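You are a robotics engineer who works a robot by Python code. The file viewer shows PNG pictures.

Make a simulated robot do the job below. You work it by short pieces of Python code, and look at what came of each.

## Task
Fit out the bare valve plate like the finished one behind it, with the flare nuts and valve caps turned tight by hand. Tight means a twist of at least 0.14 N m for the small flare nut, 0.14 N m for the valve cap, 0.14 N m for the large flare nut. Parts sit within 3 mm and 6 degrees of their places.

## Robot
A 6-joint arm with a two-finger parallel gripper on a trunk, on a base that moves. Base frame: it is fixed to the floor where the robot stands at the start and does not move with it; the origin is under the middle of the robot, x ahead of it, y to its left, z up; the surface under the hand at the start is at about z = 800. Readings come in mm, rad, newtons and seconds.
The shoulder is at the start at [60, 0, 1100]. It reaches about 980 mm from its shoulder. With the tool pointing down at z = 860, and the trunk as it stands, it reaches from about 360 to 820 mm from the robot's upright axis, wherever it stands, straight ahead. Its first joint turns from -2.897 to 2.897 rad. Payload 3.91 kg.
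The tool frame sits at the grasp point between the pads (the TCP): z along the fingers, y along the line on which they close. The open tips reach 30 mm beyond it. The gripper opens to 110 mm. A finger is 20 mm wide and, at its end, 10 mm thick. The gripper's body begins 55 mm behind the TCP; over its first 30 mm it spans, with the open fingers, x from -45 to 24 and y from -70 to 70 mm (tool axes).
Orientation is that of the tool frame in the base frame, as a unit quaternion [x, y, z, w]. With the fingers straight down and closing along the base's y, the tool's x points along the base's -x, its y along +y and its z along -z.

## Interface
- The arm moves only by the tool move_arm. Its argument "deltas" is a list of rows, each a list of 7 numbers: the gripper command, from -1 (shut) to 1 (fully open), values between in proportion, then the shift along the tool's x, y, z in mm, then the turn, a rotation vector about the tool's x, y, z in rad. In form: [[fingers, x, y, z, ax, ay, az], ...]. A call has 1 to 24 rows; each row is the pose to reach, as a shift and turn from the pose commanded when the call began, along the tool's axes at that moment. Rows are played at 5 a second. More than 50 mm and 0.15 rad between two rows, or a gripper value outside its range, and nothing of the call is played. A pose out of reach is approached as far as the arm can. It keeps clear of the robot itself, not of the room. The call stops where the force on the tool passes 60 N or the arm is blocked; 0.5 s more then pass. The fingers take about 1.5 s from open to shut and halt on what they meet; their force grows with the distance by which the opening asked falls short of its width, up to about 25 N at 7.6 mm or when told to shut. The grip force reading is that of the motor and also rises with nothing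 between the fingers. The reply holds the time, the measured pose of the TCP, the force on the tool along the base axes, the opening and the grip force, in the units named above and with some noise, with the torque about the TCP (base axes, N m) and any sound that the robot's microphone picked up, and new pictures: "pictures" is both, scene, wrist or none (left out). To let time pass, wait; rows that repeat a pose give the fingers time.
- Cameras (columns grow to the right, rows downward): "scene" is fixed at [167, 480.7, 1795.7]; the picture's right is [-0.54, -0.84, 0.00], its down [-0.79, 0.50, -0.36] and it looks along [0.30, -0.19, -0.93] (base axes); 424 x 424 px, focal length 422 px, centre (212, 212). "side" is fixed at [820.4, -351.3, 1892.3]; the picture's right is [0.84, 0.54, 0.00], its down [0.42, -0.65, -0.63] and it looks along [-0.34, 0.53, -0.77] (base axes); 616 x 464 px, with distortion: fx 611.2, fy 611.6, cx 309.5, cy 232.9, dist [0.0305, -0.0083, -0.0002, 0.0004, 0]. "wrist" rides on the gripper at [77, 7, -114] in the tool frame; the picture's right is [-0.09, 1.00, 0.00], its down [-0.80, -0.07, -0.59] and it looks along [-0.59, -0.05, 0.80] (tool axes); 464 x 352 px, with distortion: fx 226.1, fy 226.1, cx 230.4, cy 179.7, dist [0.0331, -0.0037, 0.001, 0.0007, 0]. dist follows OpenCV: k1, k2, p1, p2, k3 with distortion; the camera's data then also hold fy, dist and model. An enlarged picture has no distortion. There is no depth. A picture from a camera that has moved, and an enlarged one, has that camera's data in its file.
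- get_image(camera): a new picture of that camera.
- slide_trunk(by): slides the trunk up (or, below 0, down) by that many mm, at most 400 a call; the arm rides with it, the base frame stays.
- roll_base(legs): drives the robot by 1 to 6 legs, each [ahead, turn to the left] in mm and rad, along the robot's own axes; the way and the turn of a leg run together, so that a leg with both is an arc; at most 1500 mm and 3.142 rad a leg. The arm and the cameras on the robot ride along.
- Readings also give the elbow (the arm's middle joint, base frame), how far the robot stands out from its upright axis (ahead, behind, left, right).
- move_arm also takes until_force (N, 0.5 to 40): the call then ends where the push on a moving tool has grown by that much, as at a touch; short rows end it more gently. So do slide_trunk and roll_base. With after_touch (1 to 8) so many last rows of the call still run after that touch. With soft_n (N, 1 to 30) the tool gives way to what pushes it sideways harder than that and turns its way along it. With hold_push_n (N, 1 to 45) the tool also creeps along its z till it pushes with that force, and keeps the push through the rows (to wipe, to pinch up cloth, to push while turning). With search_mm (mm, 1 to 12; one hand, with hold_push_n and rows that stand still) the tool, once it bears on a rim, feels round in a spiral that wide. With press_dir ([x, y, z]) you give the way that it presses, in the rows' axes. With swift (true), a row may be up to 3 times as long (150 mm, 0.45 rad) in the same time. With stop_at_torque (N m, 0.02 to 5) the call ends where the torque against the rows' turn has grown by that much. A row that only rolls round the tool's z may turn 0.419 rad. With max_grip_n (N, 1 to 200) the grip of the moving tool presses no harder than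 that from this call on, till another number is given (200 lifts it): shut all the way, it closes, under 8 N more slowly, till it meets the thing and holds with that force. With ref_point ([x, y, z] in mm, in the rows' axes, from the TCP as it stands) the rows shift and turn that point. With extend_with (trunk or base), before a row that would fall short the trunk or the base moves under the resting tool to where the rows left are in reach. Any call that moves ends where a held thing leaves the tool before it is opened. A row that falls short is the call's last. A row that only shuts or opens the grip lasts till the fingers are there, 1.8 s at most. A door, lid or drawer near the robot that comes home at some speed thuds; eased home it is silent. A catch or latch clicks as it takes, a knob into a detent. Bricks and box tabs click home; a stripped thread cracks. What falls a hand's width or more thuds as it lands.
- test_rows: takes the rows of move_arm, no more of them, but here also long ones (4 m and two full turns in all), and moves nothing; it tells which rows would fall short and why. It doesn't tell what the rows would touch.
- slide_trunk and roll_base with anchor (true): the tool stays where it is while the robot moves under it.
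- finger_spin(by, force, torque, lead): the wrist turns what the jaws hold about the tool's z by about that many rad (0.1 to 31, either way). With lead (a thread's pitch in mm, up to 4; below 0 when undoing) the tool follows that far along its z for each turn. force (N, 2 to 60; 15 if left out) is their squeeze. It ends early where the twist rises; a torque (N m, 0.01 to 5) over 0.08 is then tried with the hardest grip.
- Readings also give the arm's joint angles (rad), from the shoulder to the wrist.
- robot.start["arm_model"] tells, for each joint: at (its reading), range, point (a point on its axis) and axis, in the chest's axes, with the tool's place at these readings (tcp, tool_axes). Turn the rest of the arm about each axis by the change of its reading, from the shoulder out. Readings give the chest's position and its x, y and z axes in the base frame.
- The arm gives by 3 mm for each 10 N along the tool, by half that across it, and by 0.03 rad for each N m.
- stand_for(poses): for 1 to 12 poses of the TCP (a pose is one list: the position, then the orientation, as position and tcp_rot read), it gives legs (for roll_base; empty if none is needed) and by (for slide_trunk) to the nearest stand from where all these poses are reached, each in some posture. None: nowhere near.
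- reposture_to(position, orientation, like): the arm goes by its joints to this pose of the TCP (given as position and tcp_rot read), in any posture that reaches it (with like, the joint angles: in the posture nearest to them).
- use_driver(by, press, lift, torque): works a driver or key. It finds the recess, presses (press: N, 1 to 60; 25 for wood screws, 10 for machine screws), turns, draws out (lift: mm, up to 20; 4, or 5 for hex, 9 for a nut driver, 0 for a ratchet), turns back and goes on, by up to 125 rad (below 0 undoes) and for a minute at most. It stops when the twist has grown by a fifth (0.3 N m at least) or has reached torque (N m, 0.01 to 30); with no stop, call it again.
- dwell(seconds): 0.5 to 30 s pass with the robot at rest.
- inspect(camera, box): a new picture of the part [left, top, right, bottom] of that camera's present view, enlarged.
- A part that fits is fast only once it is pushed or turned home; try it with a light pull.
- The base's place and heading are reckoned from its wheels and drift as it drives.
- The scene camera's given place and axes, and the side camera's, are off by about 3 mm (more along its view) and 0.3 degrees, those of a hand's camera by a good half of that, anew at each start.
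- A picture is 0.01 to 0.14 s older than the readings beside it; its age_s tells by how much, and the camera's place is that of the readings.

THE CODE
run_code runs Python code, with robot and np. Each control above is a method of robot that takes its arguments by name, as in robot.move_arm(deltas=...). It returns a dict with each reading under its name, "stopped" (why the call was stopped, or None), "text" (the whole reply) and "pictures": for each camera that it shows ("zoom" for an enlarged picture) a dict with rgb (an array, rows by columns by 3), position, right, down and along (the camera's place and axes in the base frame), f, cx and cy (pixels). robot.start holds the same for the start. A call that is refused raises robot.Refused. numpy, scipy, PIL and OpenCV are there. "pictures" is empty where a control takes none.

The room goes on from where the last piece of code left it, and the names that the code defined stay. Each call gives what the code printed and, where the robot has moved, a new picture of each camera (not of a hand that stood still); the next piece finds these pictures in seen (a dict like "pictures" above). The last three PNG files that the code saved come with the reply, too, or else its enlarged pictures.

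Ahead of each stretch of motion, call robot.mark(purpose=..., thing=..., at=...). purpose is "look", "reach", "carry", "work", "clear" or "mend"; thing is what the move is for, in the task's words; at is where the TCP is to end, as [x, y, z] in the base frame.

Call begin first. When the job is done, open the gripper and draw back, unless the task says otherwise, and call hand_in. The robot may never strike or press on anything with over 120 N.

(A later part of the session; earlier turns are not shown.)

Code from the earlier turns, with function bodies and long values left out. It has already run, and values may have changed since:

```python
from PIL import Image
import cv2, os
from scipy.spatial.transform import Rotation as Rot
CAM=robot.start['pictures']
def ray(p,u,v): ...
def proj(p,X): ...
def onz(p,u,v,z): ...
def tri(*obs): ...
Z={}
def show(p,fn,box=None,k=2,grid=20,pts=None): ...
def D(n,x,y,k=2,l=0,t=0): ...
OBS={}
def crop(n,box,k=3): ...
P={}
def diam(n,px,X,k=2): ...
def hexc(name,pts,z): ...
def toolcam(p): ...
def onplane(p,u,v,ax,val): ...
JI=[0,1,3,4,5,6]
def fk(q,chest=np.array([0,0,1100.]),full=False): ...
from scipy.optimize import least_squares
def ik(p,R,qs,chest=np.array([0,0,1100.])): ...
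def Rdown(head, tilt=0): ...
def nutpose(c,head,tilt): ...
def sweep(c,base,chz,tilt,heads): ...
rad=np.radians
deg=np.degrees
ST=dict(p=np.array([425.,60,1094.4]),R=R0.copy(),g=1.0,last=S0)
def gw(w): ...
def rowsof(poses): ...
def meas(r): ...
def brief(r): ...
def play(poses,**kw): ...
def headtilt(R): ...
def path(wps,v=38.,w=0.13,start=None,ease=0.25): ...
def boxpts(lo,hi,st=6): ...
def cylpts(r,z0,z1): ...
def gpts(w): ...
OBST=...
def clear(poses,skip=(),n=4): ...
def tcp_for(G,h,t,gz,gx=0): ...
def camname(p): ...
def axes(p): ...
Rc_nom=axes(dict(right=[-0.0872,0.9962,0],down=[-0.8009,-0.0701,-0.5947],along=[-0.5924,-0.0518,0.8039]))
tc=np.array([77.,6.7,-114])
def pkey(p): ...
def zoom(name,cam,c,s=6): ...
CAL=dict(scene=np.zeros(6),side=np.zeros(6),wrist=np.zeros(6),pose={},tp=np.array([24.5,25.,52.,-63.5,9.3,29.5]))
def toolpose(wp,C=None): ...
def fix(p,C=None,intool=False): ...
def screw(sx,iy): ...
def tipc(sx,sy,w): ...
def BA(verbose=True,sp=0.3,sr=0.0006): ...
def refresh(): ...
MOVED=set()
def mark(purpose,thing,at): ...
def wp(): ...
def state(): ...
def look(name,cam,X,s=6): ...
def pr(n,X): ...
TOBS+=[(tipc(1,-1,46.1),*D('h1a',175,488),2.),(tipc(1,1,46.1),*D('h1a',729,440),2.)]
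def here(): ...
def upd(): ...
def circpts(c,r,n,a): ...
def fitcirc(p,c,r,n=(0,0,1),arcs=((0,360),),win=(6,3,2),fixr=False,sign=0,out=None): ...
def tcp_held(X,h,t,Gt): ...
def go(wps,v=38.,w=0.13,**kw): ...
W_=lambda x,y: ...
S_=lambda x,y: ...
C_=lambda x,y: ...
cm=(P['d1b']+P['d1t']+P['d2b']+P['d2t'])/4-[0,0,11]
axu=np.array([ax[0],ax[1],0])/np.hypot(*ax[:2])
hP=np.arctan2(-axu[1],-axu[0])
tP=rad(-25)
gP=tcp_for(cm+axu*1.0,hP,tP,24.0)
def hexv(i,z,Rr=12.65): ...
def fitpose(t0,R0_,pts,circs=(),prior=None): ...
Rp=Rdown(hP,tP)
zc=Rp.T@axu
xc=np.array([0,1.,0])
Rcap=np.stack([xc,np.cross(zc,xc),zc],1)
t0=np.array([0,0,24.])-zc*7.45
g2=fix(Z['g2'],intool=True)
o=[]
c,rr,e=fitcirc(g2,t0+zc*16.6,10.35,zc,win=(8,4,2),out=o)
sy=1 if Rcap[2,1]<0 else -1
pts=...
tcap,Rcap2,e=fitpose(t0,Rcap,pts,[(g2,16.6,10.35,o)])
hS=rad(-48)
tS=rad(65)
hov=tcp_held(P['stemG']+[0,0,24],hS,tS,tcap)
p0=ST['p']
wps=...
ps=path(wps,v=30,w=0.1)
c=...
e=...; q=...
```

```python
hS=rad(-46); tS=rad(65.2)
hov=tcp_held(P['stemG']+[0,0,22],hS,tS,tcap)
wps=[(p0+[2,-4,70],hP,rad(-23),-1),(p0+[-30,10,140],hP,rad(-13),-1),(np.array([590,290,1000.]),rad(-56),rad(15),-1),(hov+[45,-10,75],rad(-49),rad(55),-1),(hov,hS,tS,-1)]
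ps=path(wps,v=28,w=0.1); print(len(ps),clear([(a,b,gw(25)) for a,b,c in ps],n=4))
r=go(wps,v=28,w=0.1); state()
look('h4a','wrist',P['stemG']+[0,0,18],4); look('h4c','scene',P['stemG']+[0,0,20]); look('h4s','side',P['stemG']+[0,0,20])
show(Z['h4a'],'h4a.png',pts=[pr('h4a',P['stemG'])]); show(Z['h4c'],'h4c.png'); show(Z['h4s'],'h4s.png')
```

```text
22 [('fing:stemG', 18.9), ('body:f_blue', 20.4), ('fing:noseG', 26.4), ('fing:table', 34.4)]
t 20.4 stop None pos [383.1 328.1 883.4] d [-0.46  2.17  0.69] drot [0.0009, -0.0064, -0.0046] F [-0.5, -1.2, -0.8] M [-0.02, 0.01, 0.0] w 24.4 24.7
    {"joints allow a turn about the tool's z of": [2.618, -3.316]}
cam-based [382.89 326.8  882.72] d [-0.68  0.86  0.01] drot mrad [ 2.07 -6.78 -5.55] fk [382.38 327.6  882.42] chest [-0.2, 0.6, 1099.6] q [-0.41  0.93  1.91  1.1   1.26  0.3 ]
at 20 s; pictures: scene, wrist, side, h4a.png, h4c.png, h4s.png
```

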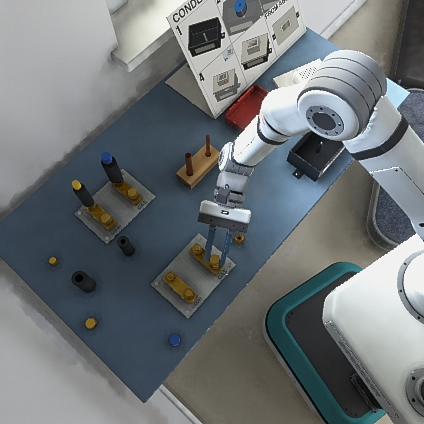

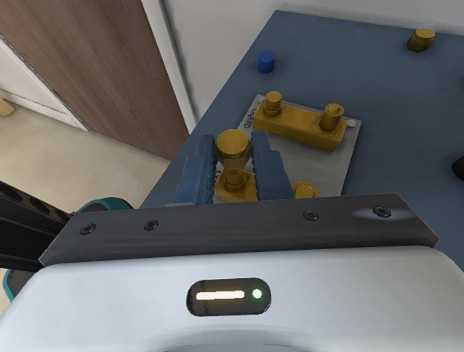

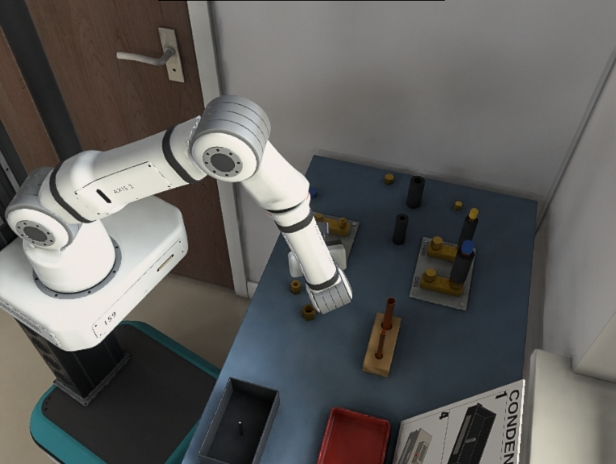

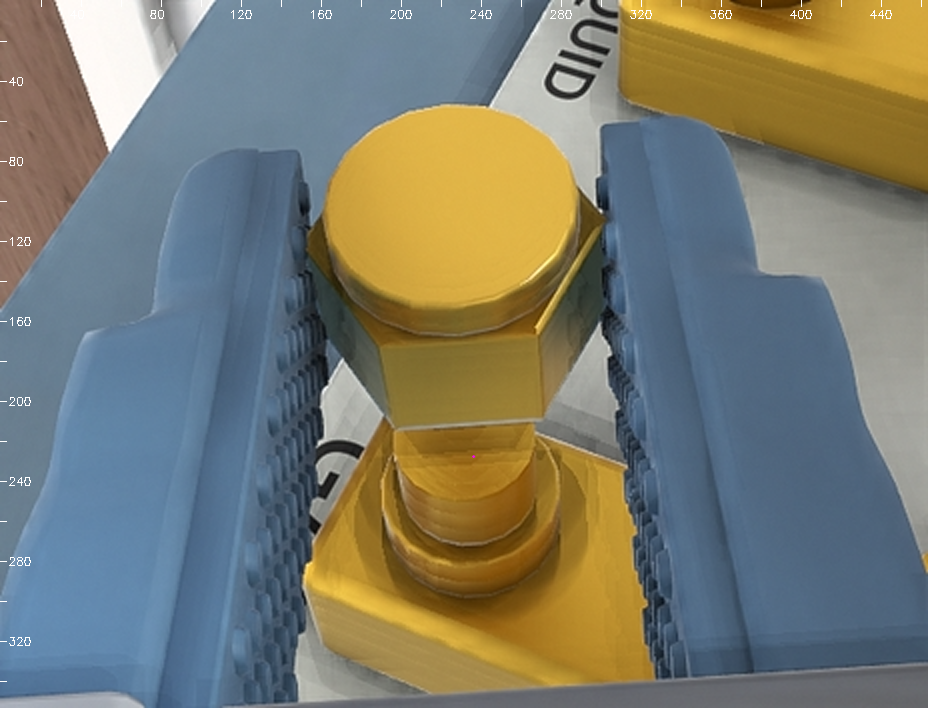

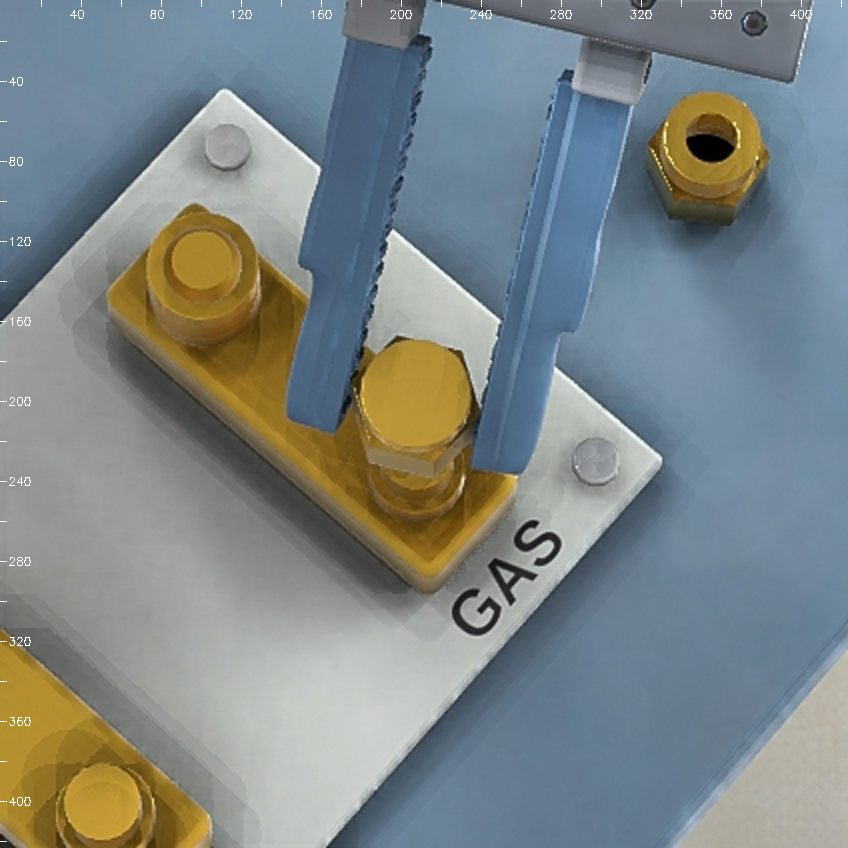

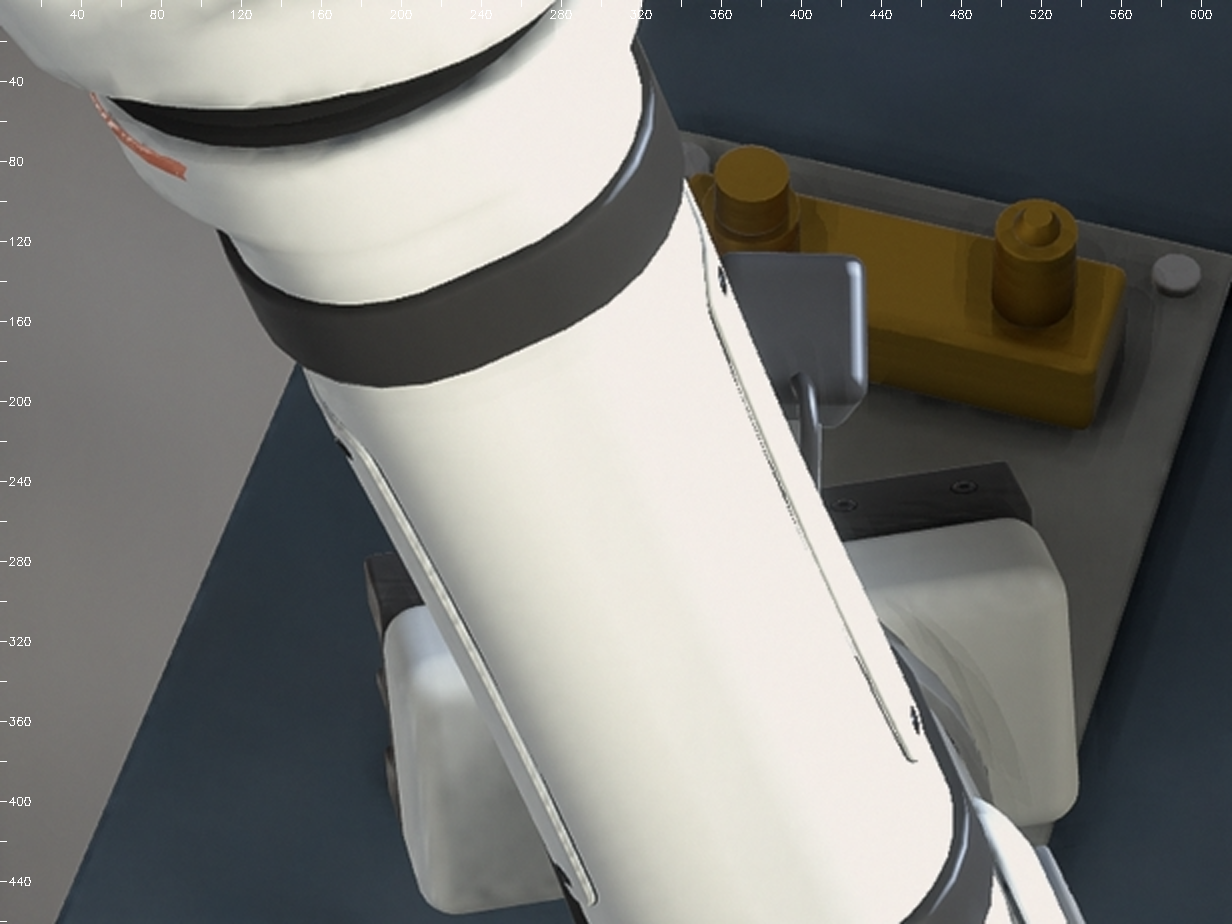

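```python
def BA(verbose=True,sp=0.6,sr=0.001,show_=('stemG','stemL','noseG','noseL','vcapA','pipeG','pipeL','blk3b')):
    names=[k for k in OBS if len(OBS[k])>=2]; wps_={}
    for k in names:
        for o in OBS[k]:
            if camname(o[0])=='wrist': wps_.setdefault(pkey(o[0]),o[0])
    for o in TOBS: wps_.setdefault(pkey(o[1]['wp']),o[1]['wp'])
    keys=list(wps_); ki={k:i for i,k in enumerate(keys)}; nk=len(keys)
    TP=[toolpose(wps_[k],dict(pose={})) for k in keys]; Tt=np.array([a for a,b in TP]); TR=np.array([b for a,b in TP])
    X0=np.array([tri(*[(fix(o[0]),o[1],o[2]) for o in OBS[k]])[0] for k in names])
    def ci(p): n=camname(p); return 0 if n=='scene' else 1 if n=='side' else 2+ki[pkey(p)]
    def nrm(p,u,v): return [(u-p['cx'])/p['f'],(v-p['cy'])/p['f']]
    A=[(i,ci(o[0]),*nrm(*o[:3]),o[0]['f']/(o[3] if len(o)>3 else 0.6)) for i,k in enumerate(names) for o in OBS[k]]
    B=[(ki[pkey(p['wp'])],ci(p),*nrm(p,u,v),p['f']/s) for f,p,u,v,s in TOBS]
    A=np.array(A);B=np.array(B); ai,ac,bi,bc=A[:,0].astype(int),A[:,1].astype(int),B[:,0].astype(int),B[:,1].astype(int)
    FR=np.array([axes(CAM['scene']),axes(CAM['side'])]); Ft=np.array([CAM['scene']['position'],CAM['side']['position']])
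    tp0=np.array([23.,25.1,45.8,-62.6,9.6,29.8]); TM=np.array([[f(tp0+np.eye(6)[j])-f(tp0) for j in range(6)] for f,*_ in TOBS]); T0=np.array([f(tp0) for f,*_ in TOBS])
    x0=np.r_[CAL['scene'],CAL['side'],CAL['wrist'],np.concatenate([CAL['pose'].get(k,np.zeros(6)) for k in keys]),CAL['tp'],X0.ravel()]
    n6=(3+nk)*6; pri=np.r_[[3.]*3,[.005]*3,[3.]*3,[.005]*3,[2.]*3,[.003]*3,np.tile([sp]*3+[sr]*3,nk)]
    def res(x):
        d=x[:n6].reshape(-1,6); dR=Rot.from_rotvec(d[:,3:]).as_matrix(); tp=x[n6:n6+6]; X=x[n6+6:].reshape(-1,3)
        tR=dR[3:]@TR; tt=Tt+d[3:,:3]
        CR=np.concatenate([dR[:2]@FR,tR@(dR[2]@Rc_nom)]); Ct=np.concatenate([Ft+d[:2,:3],tt+tR@(tc+d[2,:3])])
        XT=T0+np.einsum('njk,j->nk',TM,tp-tp0); XW=np.concatenate([X[ai],tt[bi]+np.einsum('nij,nj->ni',tR[bi],XT)]); cc=np.r_[ac,bc]; M=np.concatenate([A,B])
        Y=np.einsum('nij,ni->nj',CR[cc],XW-Ct[cc]); e=(Y[:,:2]/Y[:,2:]-M[:,2:4])*M[:,4:5]
        return np.r_[e.ravel(),x[:n6]/pri,(tp-tp0)/[1,3,3,1.5,1,0.4]]
    sc_=np.r_[np.tile([1,1,1,.001,.001,.001],3+nk),np.ones(6+X0.size)]; x=x0.copy()
    for it in range(4):
        r0=res(x); J=np.stack([(res(x+np.eye(len(x))[j]*sc_[j]*1e-3)-r0)/1e-3 for j in range(len(x))],1)
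        w_=1/np.sqrt(np.maximum(1,abs(r0)/2)) if it else np.ones(len(r0)); Jw=J*w_[:,None]; H=Jw.T@Jw; x=x-np.linalg.solve(H,Jw.T@(r0*w_))*sc_
    r0=res(x); d=x[:n6].reshape(-1,6); CAL.update(scene=d[0],side=d[1],wrist=d[2],tp=x[n6:n6+6]); CAL['pose'].update({k:d[3+i] for i,k in enumerate(keys)})
    for k,Xk in zip(names,x[n6+6:].reshape(-1,3)): P[k]=Xk
    if verbose:
        sdv=np.sqrt(np.diag(np.linalg.inv(H))); print('rms',round(np.sqrt(np.mean(r0**2)),2),'wrist',d[2,:3],d[2,3:]*1000,'sd',sdv[12:18],'tp',CAL['tp'])
        print('last poses',[np.r_[d[3+i,:3],d[3+i,3:]*1000] for i in np.argsort([ORD.get(k,0) for k in keys])[-2:]])
        lab=[(k,camname(o[0])) for k in names for o in OBS[k]]+[('tool',camname(o[1])) for o in TOBS]; E=r0[:2*len(lab)].reshape(-1,2)
        print('worst',[(lab[i],np.round(E[i],1).tolist()) for i in np.argsort(-np.linalg.norm(E,axis=1))[:5]])
        for k in show_: i=names.index(k); print(k,P[k],sdv[n6+6+3*i:n6+9+3*i])
ORD={}
RAD=dict(stemG=7.1,stemL=7.1,noseG=5.7,noseL=2.65,vcapA=10.35,blue=11.,yellow=8.,rLn=4.8,rLf=4.8,rGn=4.8,rGf=4.8,f_rLn=4.8,f_rGn=4.8,f_capL=10.35,f_capG=10.35,f_blue=11.,f_yel=8.,pipeG=7.9,pipeL=4.7,slvG=8.9,slvL=5.7,nutL=5.3,nutG=8.5)
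def tile(items,fn,cols=4,sz=300):
    ims=[]
    for p,E,txt in items:
        E=np.array(E); c=(E.min(0)+E.max(0))/2; h=max(np.ptp(E,axis=0).max()*0.8,25); k=sz/(2*h)
        M=np.array([[k,0,sz/2-k*c[0]],[0,k,sz/2-k*c[1]]]); im=cv2.warpAffine(np.ascontiguousarray(p['rgb']),M,(sz,sz),flags=cv2.INTER_CUBIC)
        for q in E[::2]: cv2.circle(im,tuple(int(round(a*16)) for a in M@np.r_[q,1]),12,(255,0,255),-1,cv2.LINE_AA,4)
        cv2.putText(im,txt,(3,14),0,.45,(255,255,255),1); ims.append(im)
    while len(ims)%cols: ims.append(np.zeros_like(ims[0]))
    Image.fromarray(np.vstack([np.hstack(ims[i:i+cols]) for i in range(0,len(ims),cols)])).save(fn)
def seec(k,cam='wrist',c0=None,win=(10,5,2),s=6,arcs=((0,360),),**kw):
    z=look('_'+k,cam,P[k],s); f=fix(z); o=[]; c,rr,e=fitcirc(f,P[k] if c0 is None else c0,RAD[k],win=win,out=o,arcs=arcs,**kw)
    if cam=='wrist': ORD.setdefault(pkey(z),len(ORD)+1)
    print(k,cam,c-P[k],round(rr,2),e); return k,(z,*proj(f,c)),(z,o,k)
res=[seec(k,win=(8,4,2)) for k in ['stemL','noseL','blue','vcapA','rLf']]
f=fix(Z['h4a']); o=[]; c,rr,e=fitcirc(f,onz(f,*D('h4a',465,447)[1:],P['stemG'][2]),7.1,arcs=((-130,40),),win=(3,2),out=o); print(c-P['stemG'],rr,e); res.append(('stemG',(Z['h4a'],*proj(f,c)),(Z['h4a'],o,'stemG')))
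f=fix(Z['h4c']); o=[]; t,R=here(); ctop=t+R@(tcap+Rcap2[:,2]*16.6); c,rr,e=fitcirc(f,onz(f,*D('h4c',416,393)[1:],ctop[2]),10.35,win=(3,2),out=o); print('cap',c,ctop,rr,e); capobs=(Z['h4c'],*proj(f,c))
tile([a[2] for a in res]+[(Z['h4c'],o,'cap')],'t.png')
print(fitcirc(fix(Z['h4a'],intool=True),tcap+Rcap2[:,2]*16.6,10.35,zc,win=(8,4,2)), tcap+Rcap2[:,2]*16.6)
```

```text
stemL wrist [-2.1   0.69  0.  ] 7.11 0.16
noseL wrist [-1.27  0.81  0.  ] 3.34 1.04
blue wrist [-1.99  0.58  0.  ] 10.77 0.48
vcapA wrist [-2.65  0.    0.  ] 10.41 0.39
rLf wrist [-0.24  1.31  0.  ] 4.83 1.81
[-2.35  1.08  0.  ] 7.207902653247985 0.15
cap [369.98 340.65 881.52] [367.93 342.54 881.52] 10.552332906720252 0.56
(array([ 8.15, -0.06, 20.31]), np.float64(10.254044987117954), 0.3) [ 8.09  0.04 20.19]
at 20 s; pictures: t.png
```

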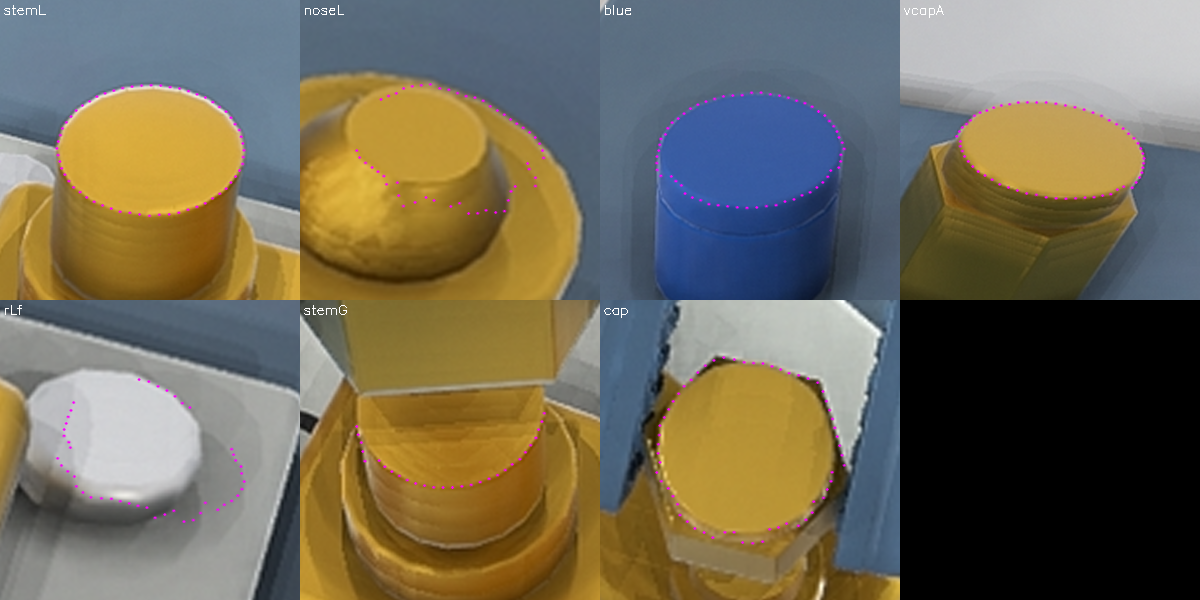

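```python
for k,ob,_ in res:
    if k in ('stemL','blue','vcapA','stemG'): OBS[k].append(ob)
r2=[seec(k,c0=P[k]+[-2.1,0.7,0],win=(4,2)) for k in ['noseL','rLf']]
for k,ob,_ in r2: OBS[k].append(ob)
ct=fitcirc(fix(Z['h4a'],intool=True),tcap+Rcap2[:,2]*16.6,10.35,zc,win=(8,4,2))[0]
OBS['cap_h4']=[D('h4c',416,393),(Z['h4a'],*proj(fix(Z['h4a'],intool=True),ct))]
TOBS+=[(screw(1,-2),*D('h4c',754,22),1.),(screw(1,2),*D('h4s',963,487),1.),(screw(1,1),*D('h4s',844,505),1.)]
TOBS+=[(screw(-1,i),*D('h3s',*q),1.) for i,q in zip((-2,-1,1,2),[(365,246),(504,253),(844,270),(984,277)])]
BA()
t,R=upd(); print('cap top',P['cap_h4'],'via tool',t+R@(tcap+Rcap2[:,2]*16.6),'axis',np.round(R@Rcap2[:,2],4).tolist(),'off',ST['off'])
tile([a[2] for a in r2],'t.png')
```

```text
noseL wrist [-2.46  0.89  0.  ] 2.73 0.2
rLf wrist [-2.65  0.95  0.  ] 4.76 0.34
rms 0.53 wrist [-1.85 -1.72  1.  ] [1.78 0.58 0.26] sd [0.19 0.11 0.36 0.74 1.18 0.93] tp [ 23.09  25.15  45.82 -63.23   9.63  29.09]
last poses [array([ 0.53,  0.5 , -0.37, -0.24,  0.49,  0.08]), array([ 1.2 , -0.9 ,  0.34,  0.26, -0.34, -0.44])]
worst [(('tool', 'wrist'), [-1.6, 1.8]), (('tool', 'wrist'), [-1.8, 0.9]), (('tool', 'wrist'), [1.5, -1.2]), (('dnb', 'scene'), [-0.1, 1.6]), (('dnb', 'wrist'), [0.8, 1.3])]
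stemG [367.38 341.72 843.04] [0.42 0.43 0.63]
stemL [342.59 428.07 842.86] [0.45 0.5  0.62]
noseG [421.49 357.24 849.4 ] [0.39 0.43 0.61]
noseL [396.3  443.52 849.22] [0.42 0.49 0.6 ]
vcapA [408.7  649.03 816.02] [0.5  0.67 0.72]
pipeG [605.64 264.9  918.86] [0.33 0.34 0.54]
pipeL [625.07 197.63 919.27] [0.33 0.33 0.53]
blk3b [608.43 167.11 800.56] [0.37 0.37 0.62]
cap top [369.16 341.43 882.11] via tool [369.14 341.64 881.86] axis [-0.003, 0.0063, 1.0] off [ 0.53 -0.04  0.35]
at 20 s; pictures: t.png
```

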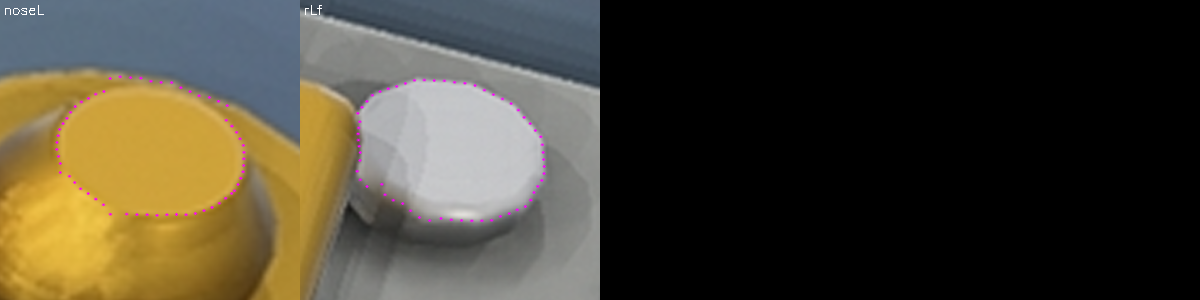

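```python
mark('carry','valve cap',ST['p']+[-1.8,0.4,-28])
r=go([(ST['p']+[-1.8,0.4,-20.5],hS,tS,-1)],v=8)
def capcheck(tag,c_guess,target,rad_=10.35,ctool=None):
    z=look(tag,'scene',c_guess); f=fix(z); o=[]; c,rr,e=fitcirc(f,c_guess,rad_,win=(3,2),out=o,fixr=True); print('top',c,'minus target',c-target,e); return (z,o,tag)
t,R=here(); cg=P['cap_h4']+[-1.8,0.4,-20.5]
it=capcheck('c5',cg,P['stemG'])
r2=[seec(k,c0=P[k]+[-1,1,0],win=(12,5,2)) for k in ['stemL','blue']]
look('h5a','wrist',P['stemG']+[0,0,8],5); show(Z['h5a'],'h5a.png')
tile([it]+[a[2] for a in r2],'t.png',3,400)
```

```text
t 21.7 stop None pos [380.5 328.3 861.9] d [-1.26  1.97 -0.31] drot [0.0014, -0.0066, -0.0072] F [0.5, -0.3, -0.1] M [0.0, 0.02, -0.02] w 24.4 24.9
    {"joints allow a turn about the tool's z of": [2.618, -3.142]}
top [368.62 341.69 861.61] minus target [ 1.23 -0.03 18.58] 0.34
stemL wrist [-0.63  3.05  0.  ] 7.19 0.15
blue wrist [-1.02  3.33  0.  ] 10.93 0.36
at 22 s; pictures: scene, wrist, side, h5a.png, t.png
```

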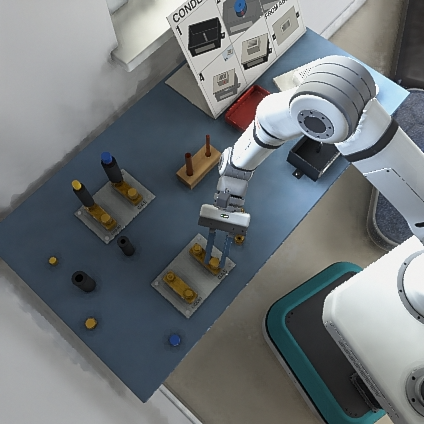

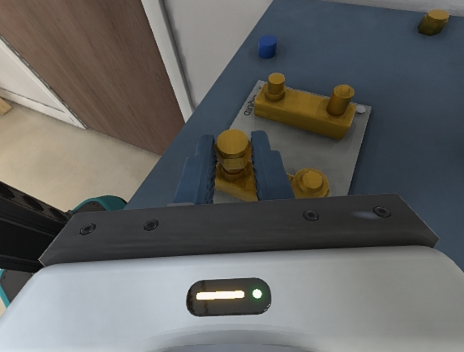

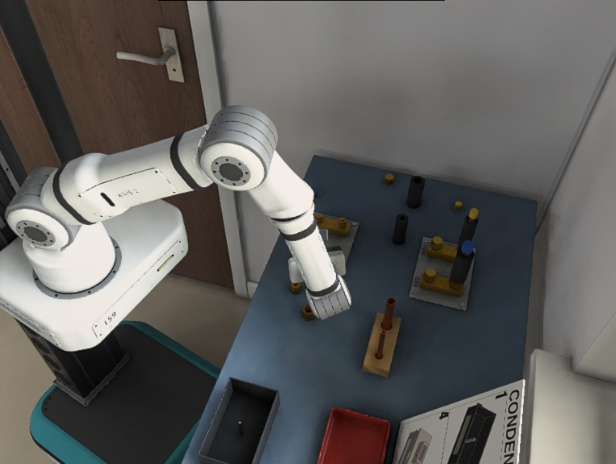

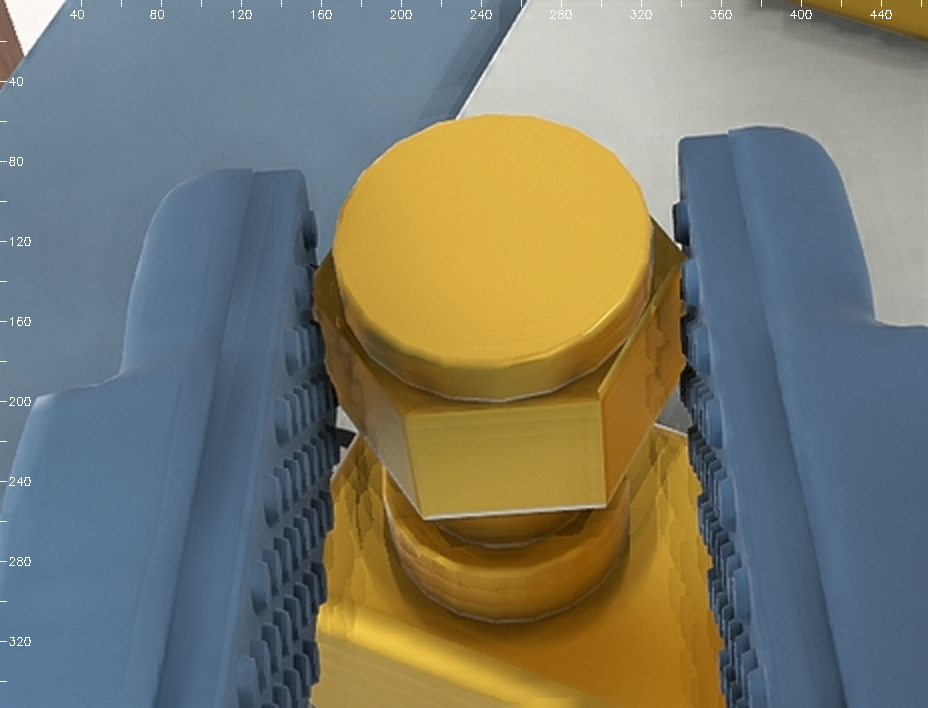

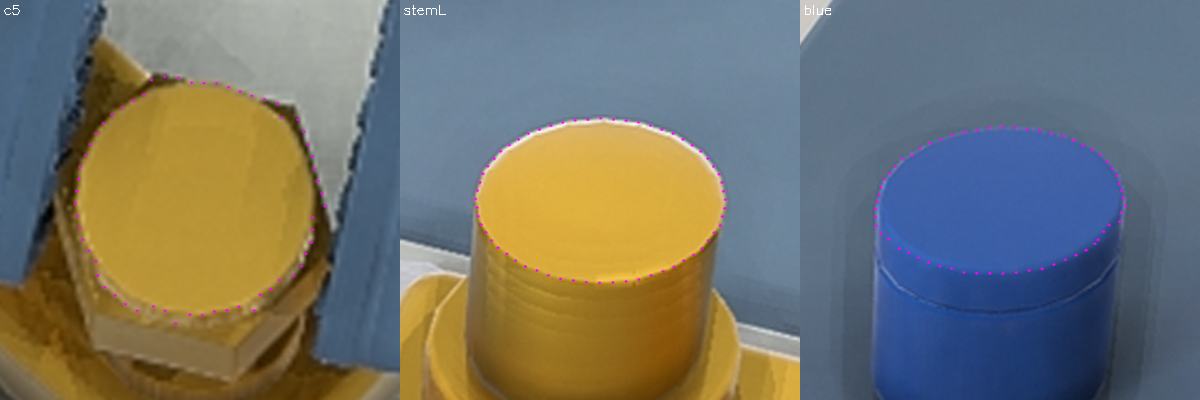

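```python
def locate(first,others,win1=(14,6,3,2),sp=1.3,sr=0.002,fn='t.png',verbose=True,extra=()):
    its=[]
    for grp,win in ((first,win1),(others,(4,2))):
        for k in grp:
            k,ob,it=seec(k,win=win); its.append(it); OBS[k].append(ob)
        BA(verbose and grp is others,sp=sp,sr=sr,show_=())
    tile(its+list(extra),fn,min(5,len(its)+len(extra)),240); return upd()
for k,ob,_ in r2: OBS[k].append(ob)
ct=fitcirc(fix(Z['h5a'],intool=True),tcap+Rcap2[:,2]*16.6,10.35,zc,win=(8,4,2))[0]
c=fitcirc(fix(Z['c5']),cg,10.35,win=(3,2),fixr=True)[0]
OBS['cap_h5']=[(Z['c5'],*proj(fix(Z['c5']),c)),(Z['h5a'],*proj(fix(Z['h5a'],intool=True),ct))]
t,R=locate([],['noseL','noseG','vcapA','rLf'])
print('cap top',P['cap_h5'],'via tool',t+R@(tcap+Rcap2[:,2]*16.6),'stem',P['stemG'],'off',ST['off'],'reading',ST['last']['position'],t)
print('prev',P['cap_h4'])
```

```text
noseL wrist [-0.12  0.07  0.  ] 2.74 0.15
noseG wrist [-0.32  0.02  0.  ] 5.88 0.22
vcapA wrist [-0.23 -0.05  0.  ] 10.51 0.46
rLf wrist [-0.16  0.12  0.  ] 4.79 0.55
rms 0.47 wrist [-1.85 -1.68  1.57] [ 2.13 -0.47  0.32] sd [0.22 0.12 0.42 0.84 1.46 1.05] tp [ 23.04  25.15  45.82 -62.71   9.6   29.34]
last poses [array([ 1.81, -0.83,  0.76,  0.69, -0.56, -0.51]), array([ 0.53, -1.96, -0.52,  0.01,  0.  , -0.95])]
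worst [(('tool', 'wrist'), [-1.1, 1.7]), (('tool', 'wrist'), [-1.6, 0.8]), (('tool', 'wrist'), [1.2, -1.3]), (('dnb', 'scene'), [-0.2, 1.6]), (('dnb', 'wrist'), [0.8, 1.3])]
cap top [368.88 342.21 861.78] via tool [368.95 342.29 861.63] stem [367.64 342.14 842.95] off [2.14 0.21 0.59] reading [380.5, 328.3, 861.9] [383.9  326.54 862.79]
prev [369.41 341.84 882.08]
at 22 s; pictures: t.png
```

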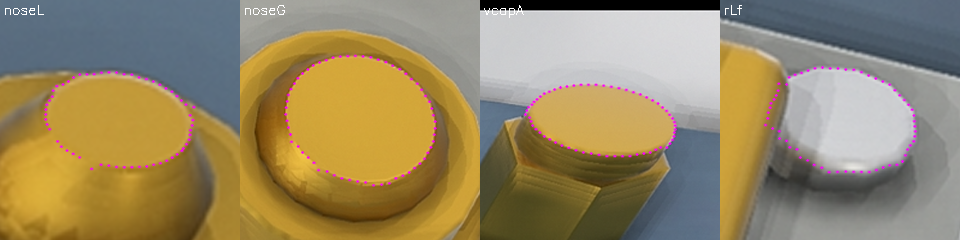

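```python
R_=ST['R']; p_=ST['p'].copy()
r=play([(p_+[-0.8,-0.05,-0.3],R_,-1),(p_+[-1.3,-0.1,-0.9],R_,-1),(p_+[-1.3,-0.1,-1.5],R_,-1)],until_force=3)
it=capcheck('c6',P['cap_h5']+[-1.3,-0.1,-1.5],P['stemG'])
tile([it],'t.png',1,400)
```

```text
t 22.6 stop None pos [380.6 327.5 860.4] d [ 0.14  1.27 -0.31] drot [0.0014, -0.0066, -0.0072] F [-0.3, 0.9, -1.1] M [0.01, 0.01, 0.02] w 24.4 25.0
    {"joints allow a turn about the tool's z of": [2.618, -3.142]}
top [367.22 342.03 860.28] minus target [-0.42 -0.11 17.33] 0.43
at 23 s; pictures: scene, wrist, side, t.png
```

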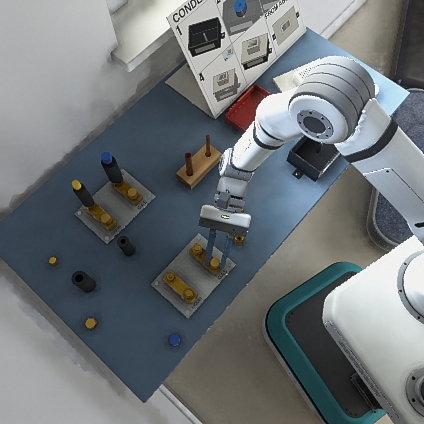

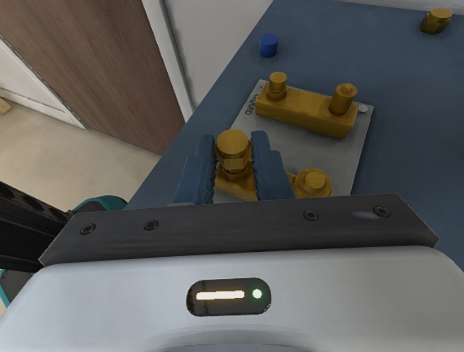

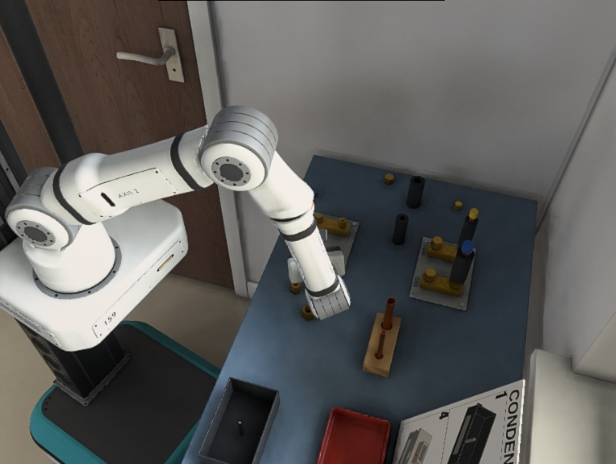

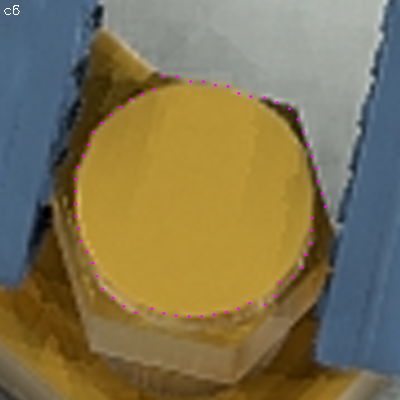

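```python
p_=ST['p'].copy()
r=play([(p_+[0.25,0.05,-d],R_,-1) for d in np.arange(1,12.1,1.0)],until_force=4)
print(r['text'][-200:])
t,R=locate(['stemL','blue'],['noseL','noseG','vcapA'],verbose=False)
ct=fitcirc(fix(look('h6a','wrist',t+R@[0,0,25],5),intool=True),tcap+Rcap2[:,2]*16.6,10.35,zc,win=(8,4,2))[0]
print('cap top',t+R@ct-P['stemG'],ct); show(Z['h6a'],'h6a.png')
```

```text
t 24.5 stop stopped in row 7: the force on the tool changed by as much as was asked; the commanded pose now lies on the row's line, as far along as the tool got pos [380.4 327.9 854.9] d [0. 0. 0.] drot [0.0, 0.0, 0.0] F [-1.2, 0.2, 1.4] M [-0.06, 0.01, 0.01] w 24.4 25.5
    {"joints allow a turn about the tool's z of": [2.618, -3.142], 'stopped in row 7': "the force on the tool changed by as much as was asked; the commanded pose now lies on the row's line, as far along as the tool got"}
0.0, -0.0001], [0.0, 1.0, 0.0], [0.0001, 0.0, 1.0]]
stopped in row 7: the force on the tool changed by as much as was asked; the commanded pose now lies on the row's line, as far along as the tool got
stemL wrist [-1.09  2.29  0.  ] 7.18 0.15
blue wrist [-1.43  2.33  0.  ] 10.9 0.39
noseL wrist [-0.13 -0.11  0.  ] 2.73 0.12
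noseG wrist [-0.28  0.22  0.  ] 5.87 0.2
vcapA wrist [-0.18 -1.25  0.  ] 10.44 0.5
cap top [ 0.3  -0.26 11.98] [ 8.1  -0.01 20.21]
at 25 s; pictures: scene, wrist, side, t.png, h6a.png
```

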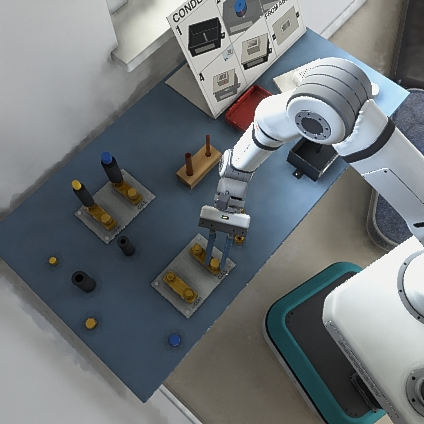

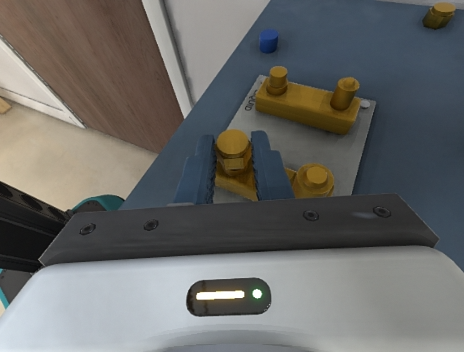

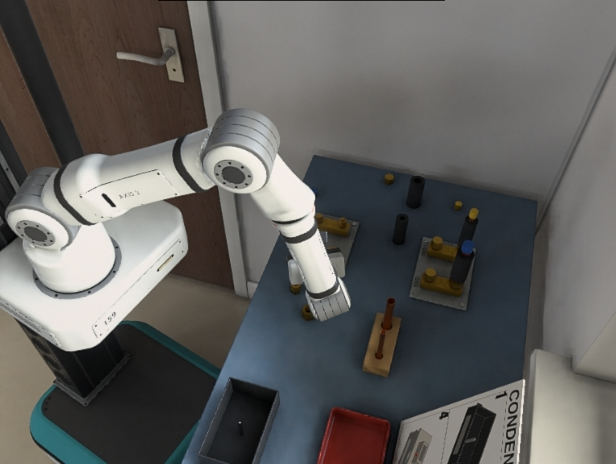

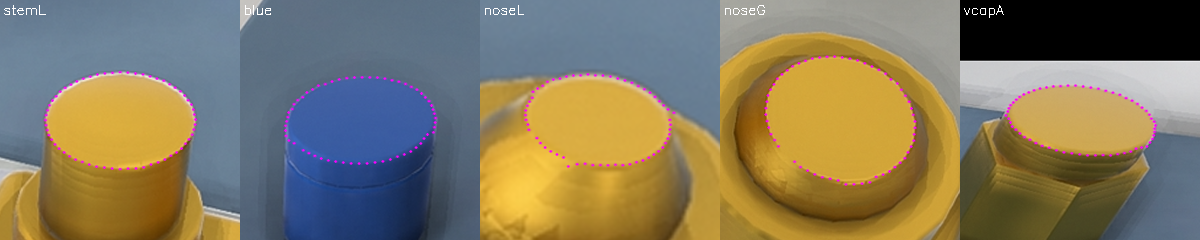

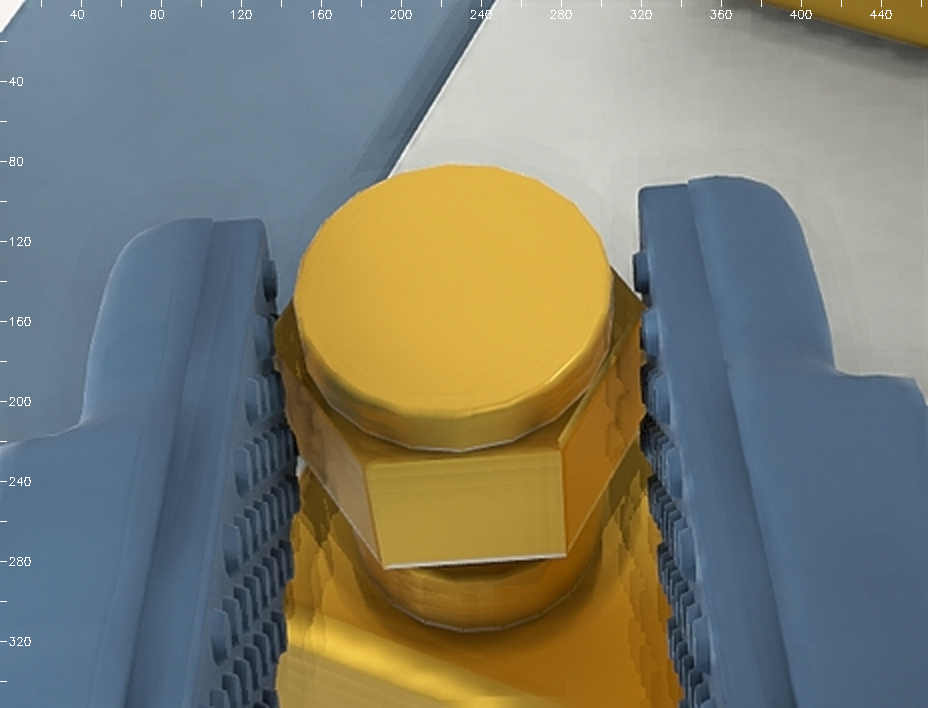

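```python
print(P['f_capG'],P['f_capL'],P['f_rGn'],P['rGn'],P['stemG'])
def turnrows(Gt,ang,dz,step=0.1,g=-1,pre=0.):
    """turn about the upright axis through the tool point Gt; ang<0 is clockwise from above"""
    c=ST['p']+ST['R']@Gt; n=max(2,int(np.ceil(abs(ang)/step+1))); vel=np.ones(n); vel[0]=vel[-1]=0.5; s=np.cumsum(vel)/vel.sum(); out=[]
    for i,x in enumerate(s):
        R=Rot.from_euler('z',ang*x).as_matrix()@ST['R']; out.append((c+[0,0,dz*x-pre*min(1,(i+1)/2)]-R@Gt,R,g))
    return out
mark('work','valve cap',tcp_held(P['stemG']+[0,0,-5],rad(-106),tS,tcap))
ps=turnrows(tcap,rad(-60),-0.3,0.1,pre=0.5)
r=play(ps,stop_at_torque=0.25); ST['h']=rad(-106)
```

```text
[626.44 417.01 850.63] [601.54 503.34 850.64] [613.83 382.19 806.68] [354.98 307.4  806.54] [367.56 342.33 843.19]
t 27.4 stop None pos [359.6 322.8 855.4] d [0.17 0.02 1.3 ] drot [-0.0023, -0.0, -0.0034] F [3.7, 2.4, 1.0] M [0.01, 0.01, -0.03] w 24.5 24.7
    {"joints allow a turn about the tool's z of": [3.142, -2.793]}
at 27 s; pictures: scene, wrist, side
```

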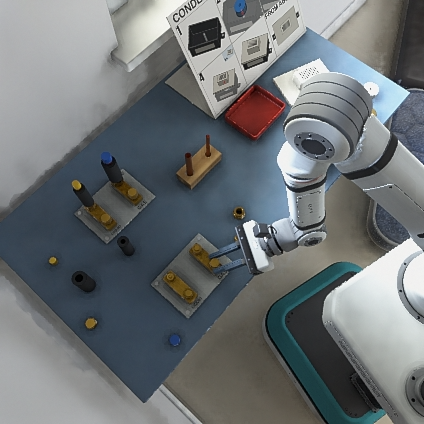

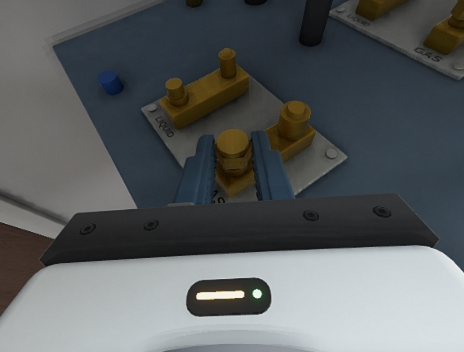

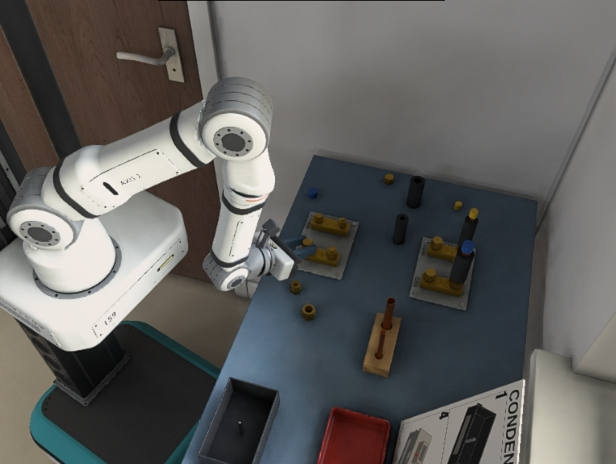

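```python
t,R=locate(['stemL','blue'],['noseL','noseG','rGf','rLf'],verbose=False)
print('cap top',t+R@(tcap+Rcap2[:,2]*16.6)-P['stemG'],deg(headtilt(R)))
cG=P['stemG'].copy(); OBST['stemG']=(cG+[0,0,12],13); MOVED.add('stemG')
def tipw(X,h,t_,g): return (tcp_for(X,rad(h),rad(t_),27),rad(h),rad(t_),g)
g40=gw(42)
wps=[tipw(cG+[0,-2,26],-100,63,g40),tipw(cG+[0,0,42],-66,50,g40),tipw(cG+[0,0,40],-20,26,g40),tipw(cG+[0,0,24],44,0,g40)]
ST['g']=g40
ps=[(ST['p'],ST['R'],g40)]+path(wps,v=20,w=0.146); print(len(ps),clear(ps[2:]))
q=ST['last']['joint angles']
for a,b,c in ps[::3]+ps[-1:]: q,e=ik(a,b,q); print(a,q[JI],round(e,1))
```

```text
stemL wrist [0.5  1.88 0.  ] 7.17 0.18
blue wrist [0.18 2.13 0.  ] 10.9 0.4
noseL wrist [-0.3  -0.38  0.  ] 2.71 0.1
noseG wrist [-0.38  0.11  0.  ] 5.85 0.21
rGf wrist [-0.5   0.29  0.  ] 4.75 0.56
rLf wrist [-1.09  0.38  0.  ] 6.89 0.52
cap top [-0.03 -0.43 11.95] [-106.65   64.88]
24 [('fing:stemG', 7.8), ('fing:noseG', 23.2), ('body:nutL', 42.2), ('fing:table', 51.6)]
[359.43 322.78 854.1 ] [-0.53  0.93  2.47  2.45  1.33 -0.18] 0.0
[365.63 317.07 887.06] [-0.45  0.79  2.43  2.15  1.12 -0.07] 0.0
[374.66 321.77 900.88] [-0.43  0.71  2.24  1.56  0.91  0.25] 0.0
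[377.45 328.39 905.2 ] [-0.5   0.69  2.06  1.05  0.88  0.5 ] 0.0
[378.65 336.28 907.38] [-0.6   0.69  1.94  0.65  0.88  0.62] 0.0
[378.37 339.63 907.18] [-0.7   0.67  1.9   0.36  0.85  0.57] 0.0
[375.32 341.46 903.69] [-0.78  0.64  1.94  0.15  0.74  0.42] 0.0
[369.97 342.41 897.25] [-0.83  0.61  2.03  0.02  0.55  0.19] 0.0
[367.68 342.49 894.4 ] [-0.84  0.6   2.06  0.    0.48  0.07] 0.0
at 27 s; pictures: t.png
```

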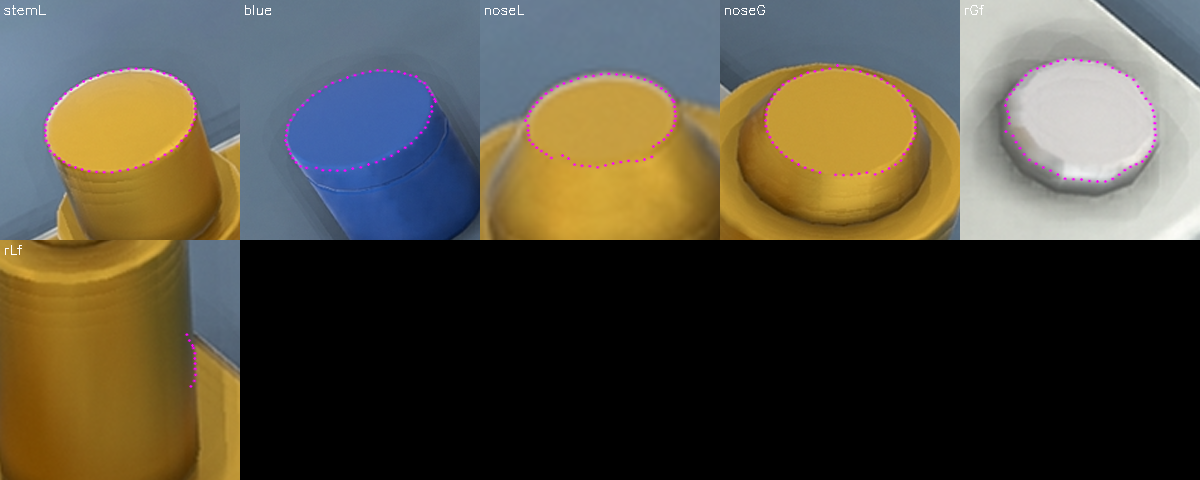

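```python
OBS['rLf'].pop(); BA(False,sp=1.3,sr=0.002)
RAD.update(stemL=7.17,stemG=7.17,noseG=5.86,noseL=2.72,blue=10.9,rGf=4.77,rLf=4.77,rLn=4.77,rGn=4.77,vcapA=10.38)
def seec(k,cam='wrist',c0=None,win=(10,5,2),s=6,arcs=((0,360),),quiet=False,**kw):
    z=look('_'+k,cam,P[k],s); f=fix(z); o=[]
    try: c,rr,e=fitcirc(f,P[k] if c0 is None else c0,RAD[k],win=win,out=o,arcs=arcs,**kw)
    except Exception as ex: print(k,'failed'); return k,None,None
    if cam=='wrist': ORD.setdefault(pkey(z),len(ORD)+1)
    ok=abs(rr/RAD[k]-1)<0.04 and e<0.7 and len(o)>0.6*sum(b-a for a,b in arcs)/3
    if not quiet or not ok: print(k,cam,(c-P[k])[:2],round(rr,2),e,'' if ok else 'REJECTED')
    return k,((z,*proj(f,c)) if ok else None),((z,o,k+('' if ok else ' X')) if len(o)>3 else None)
def inview(k,m=12):
    w_=fix(wp()); u,v=proj(w_,P[k]); return m<u<464-m and m<v<200 and (P[k]-w_['position'])@w_['along']>0
def locate(first,others,win1=(14,6,3,2),sp=1.3,sr=0.002,fn='t.png',verbose=False,extra=()):
    its=[]
    for grp,win in ((first,win1),(others,(5,2))):
        for k in grp:
            if not inview(k): continue
            k,ob,it=seec(k,win=win,quiet=grp is others)
            if it: its.append(it)
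            if ob: OBS[k].append(ob)
        BA(verbose and grp is others,sp=sp,sr=sr,show_=())
    if its and fn: tile(its+list(extra),fn,min(6,len(its)+len(extra)),200)
    return upd()
mark('reach','valve cap',cG+[0,0,25])
r=play(ps); ST['h']=rad(44)
look('h7a','wrist',cG+[0,0,8],5); show(Z['h7a'],'h7a.png',pts=[pr('h7a',cG+[0,0,12])])
```

```text
t 33.9 stop None pos [369.  342.5 894.9] d [1.32 0.01 0.5 ] drot [0.0026, -0.0011, 0.0027] F [0.0, -0.3, 0.6] M [-0.01, -0.01, 0.01] w 42.2 0.1
    {"joints allow a turn about the tool's z of": [2.967, -2.967]}
at 34 s; pictures: scene, wrist, side, h7a.png
```

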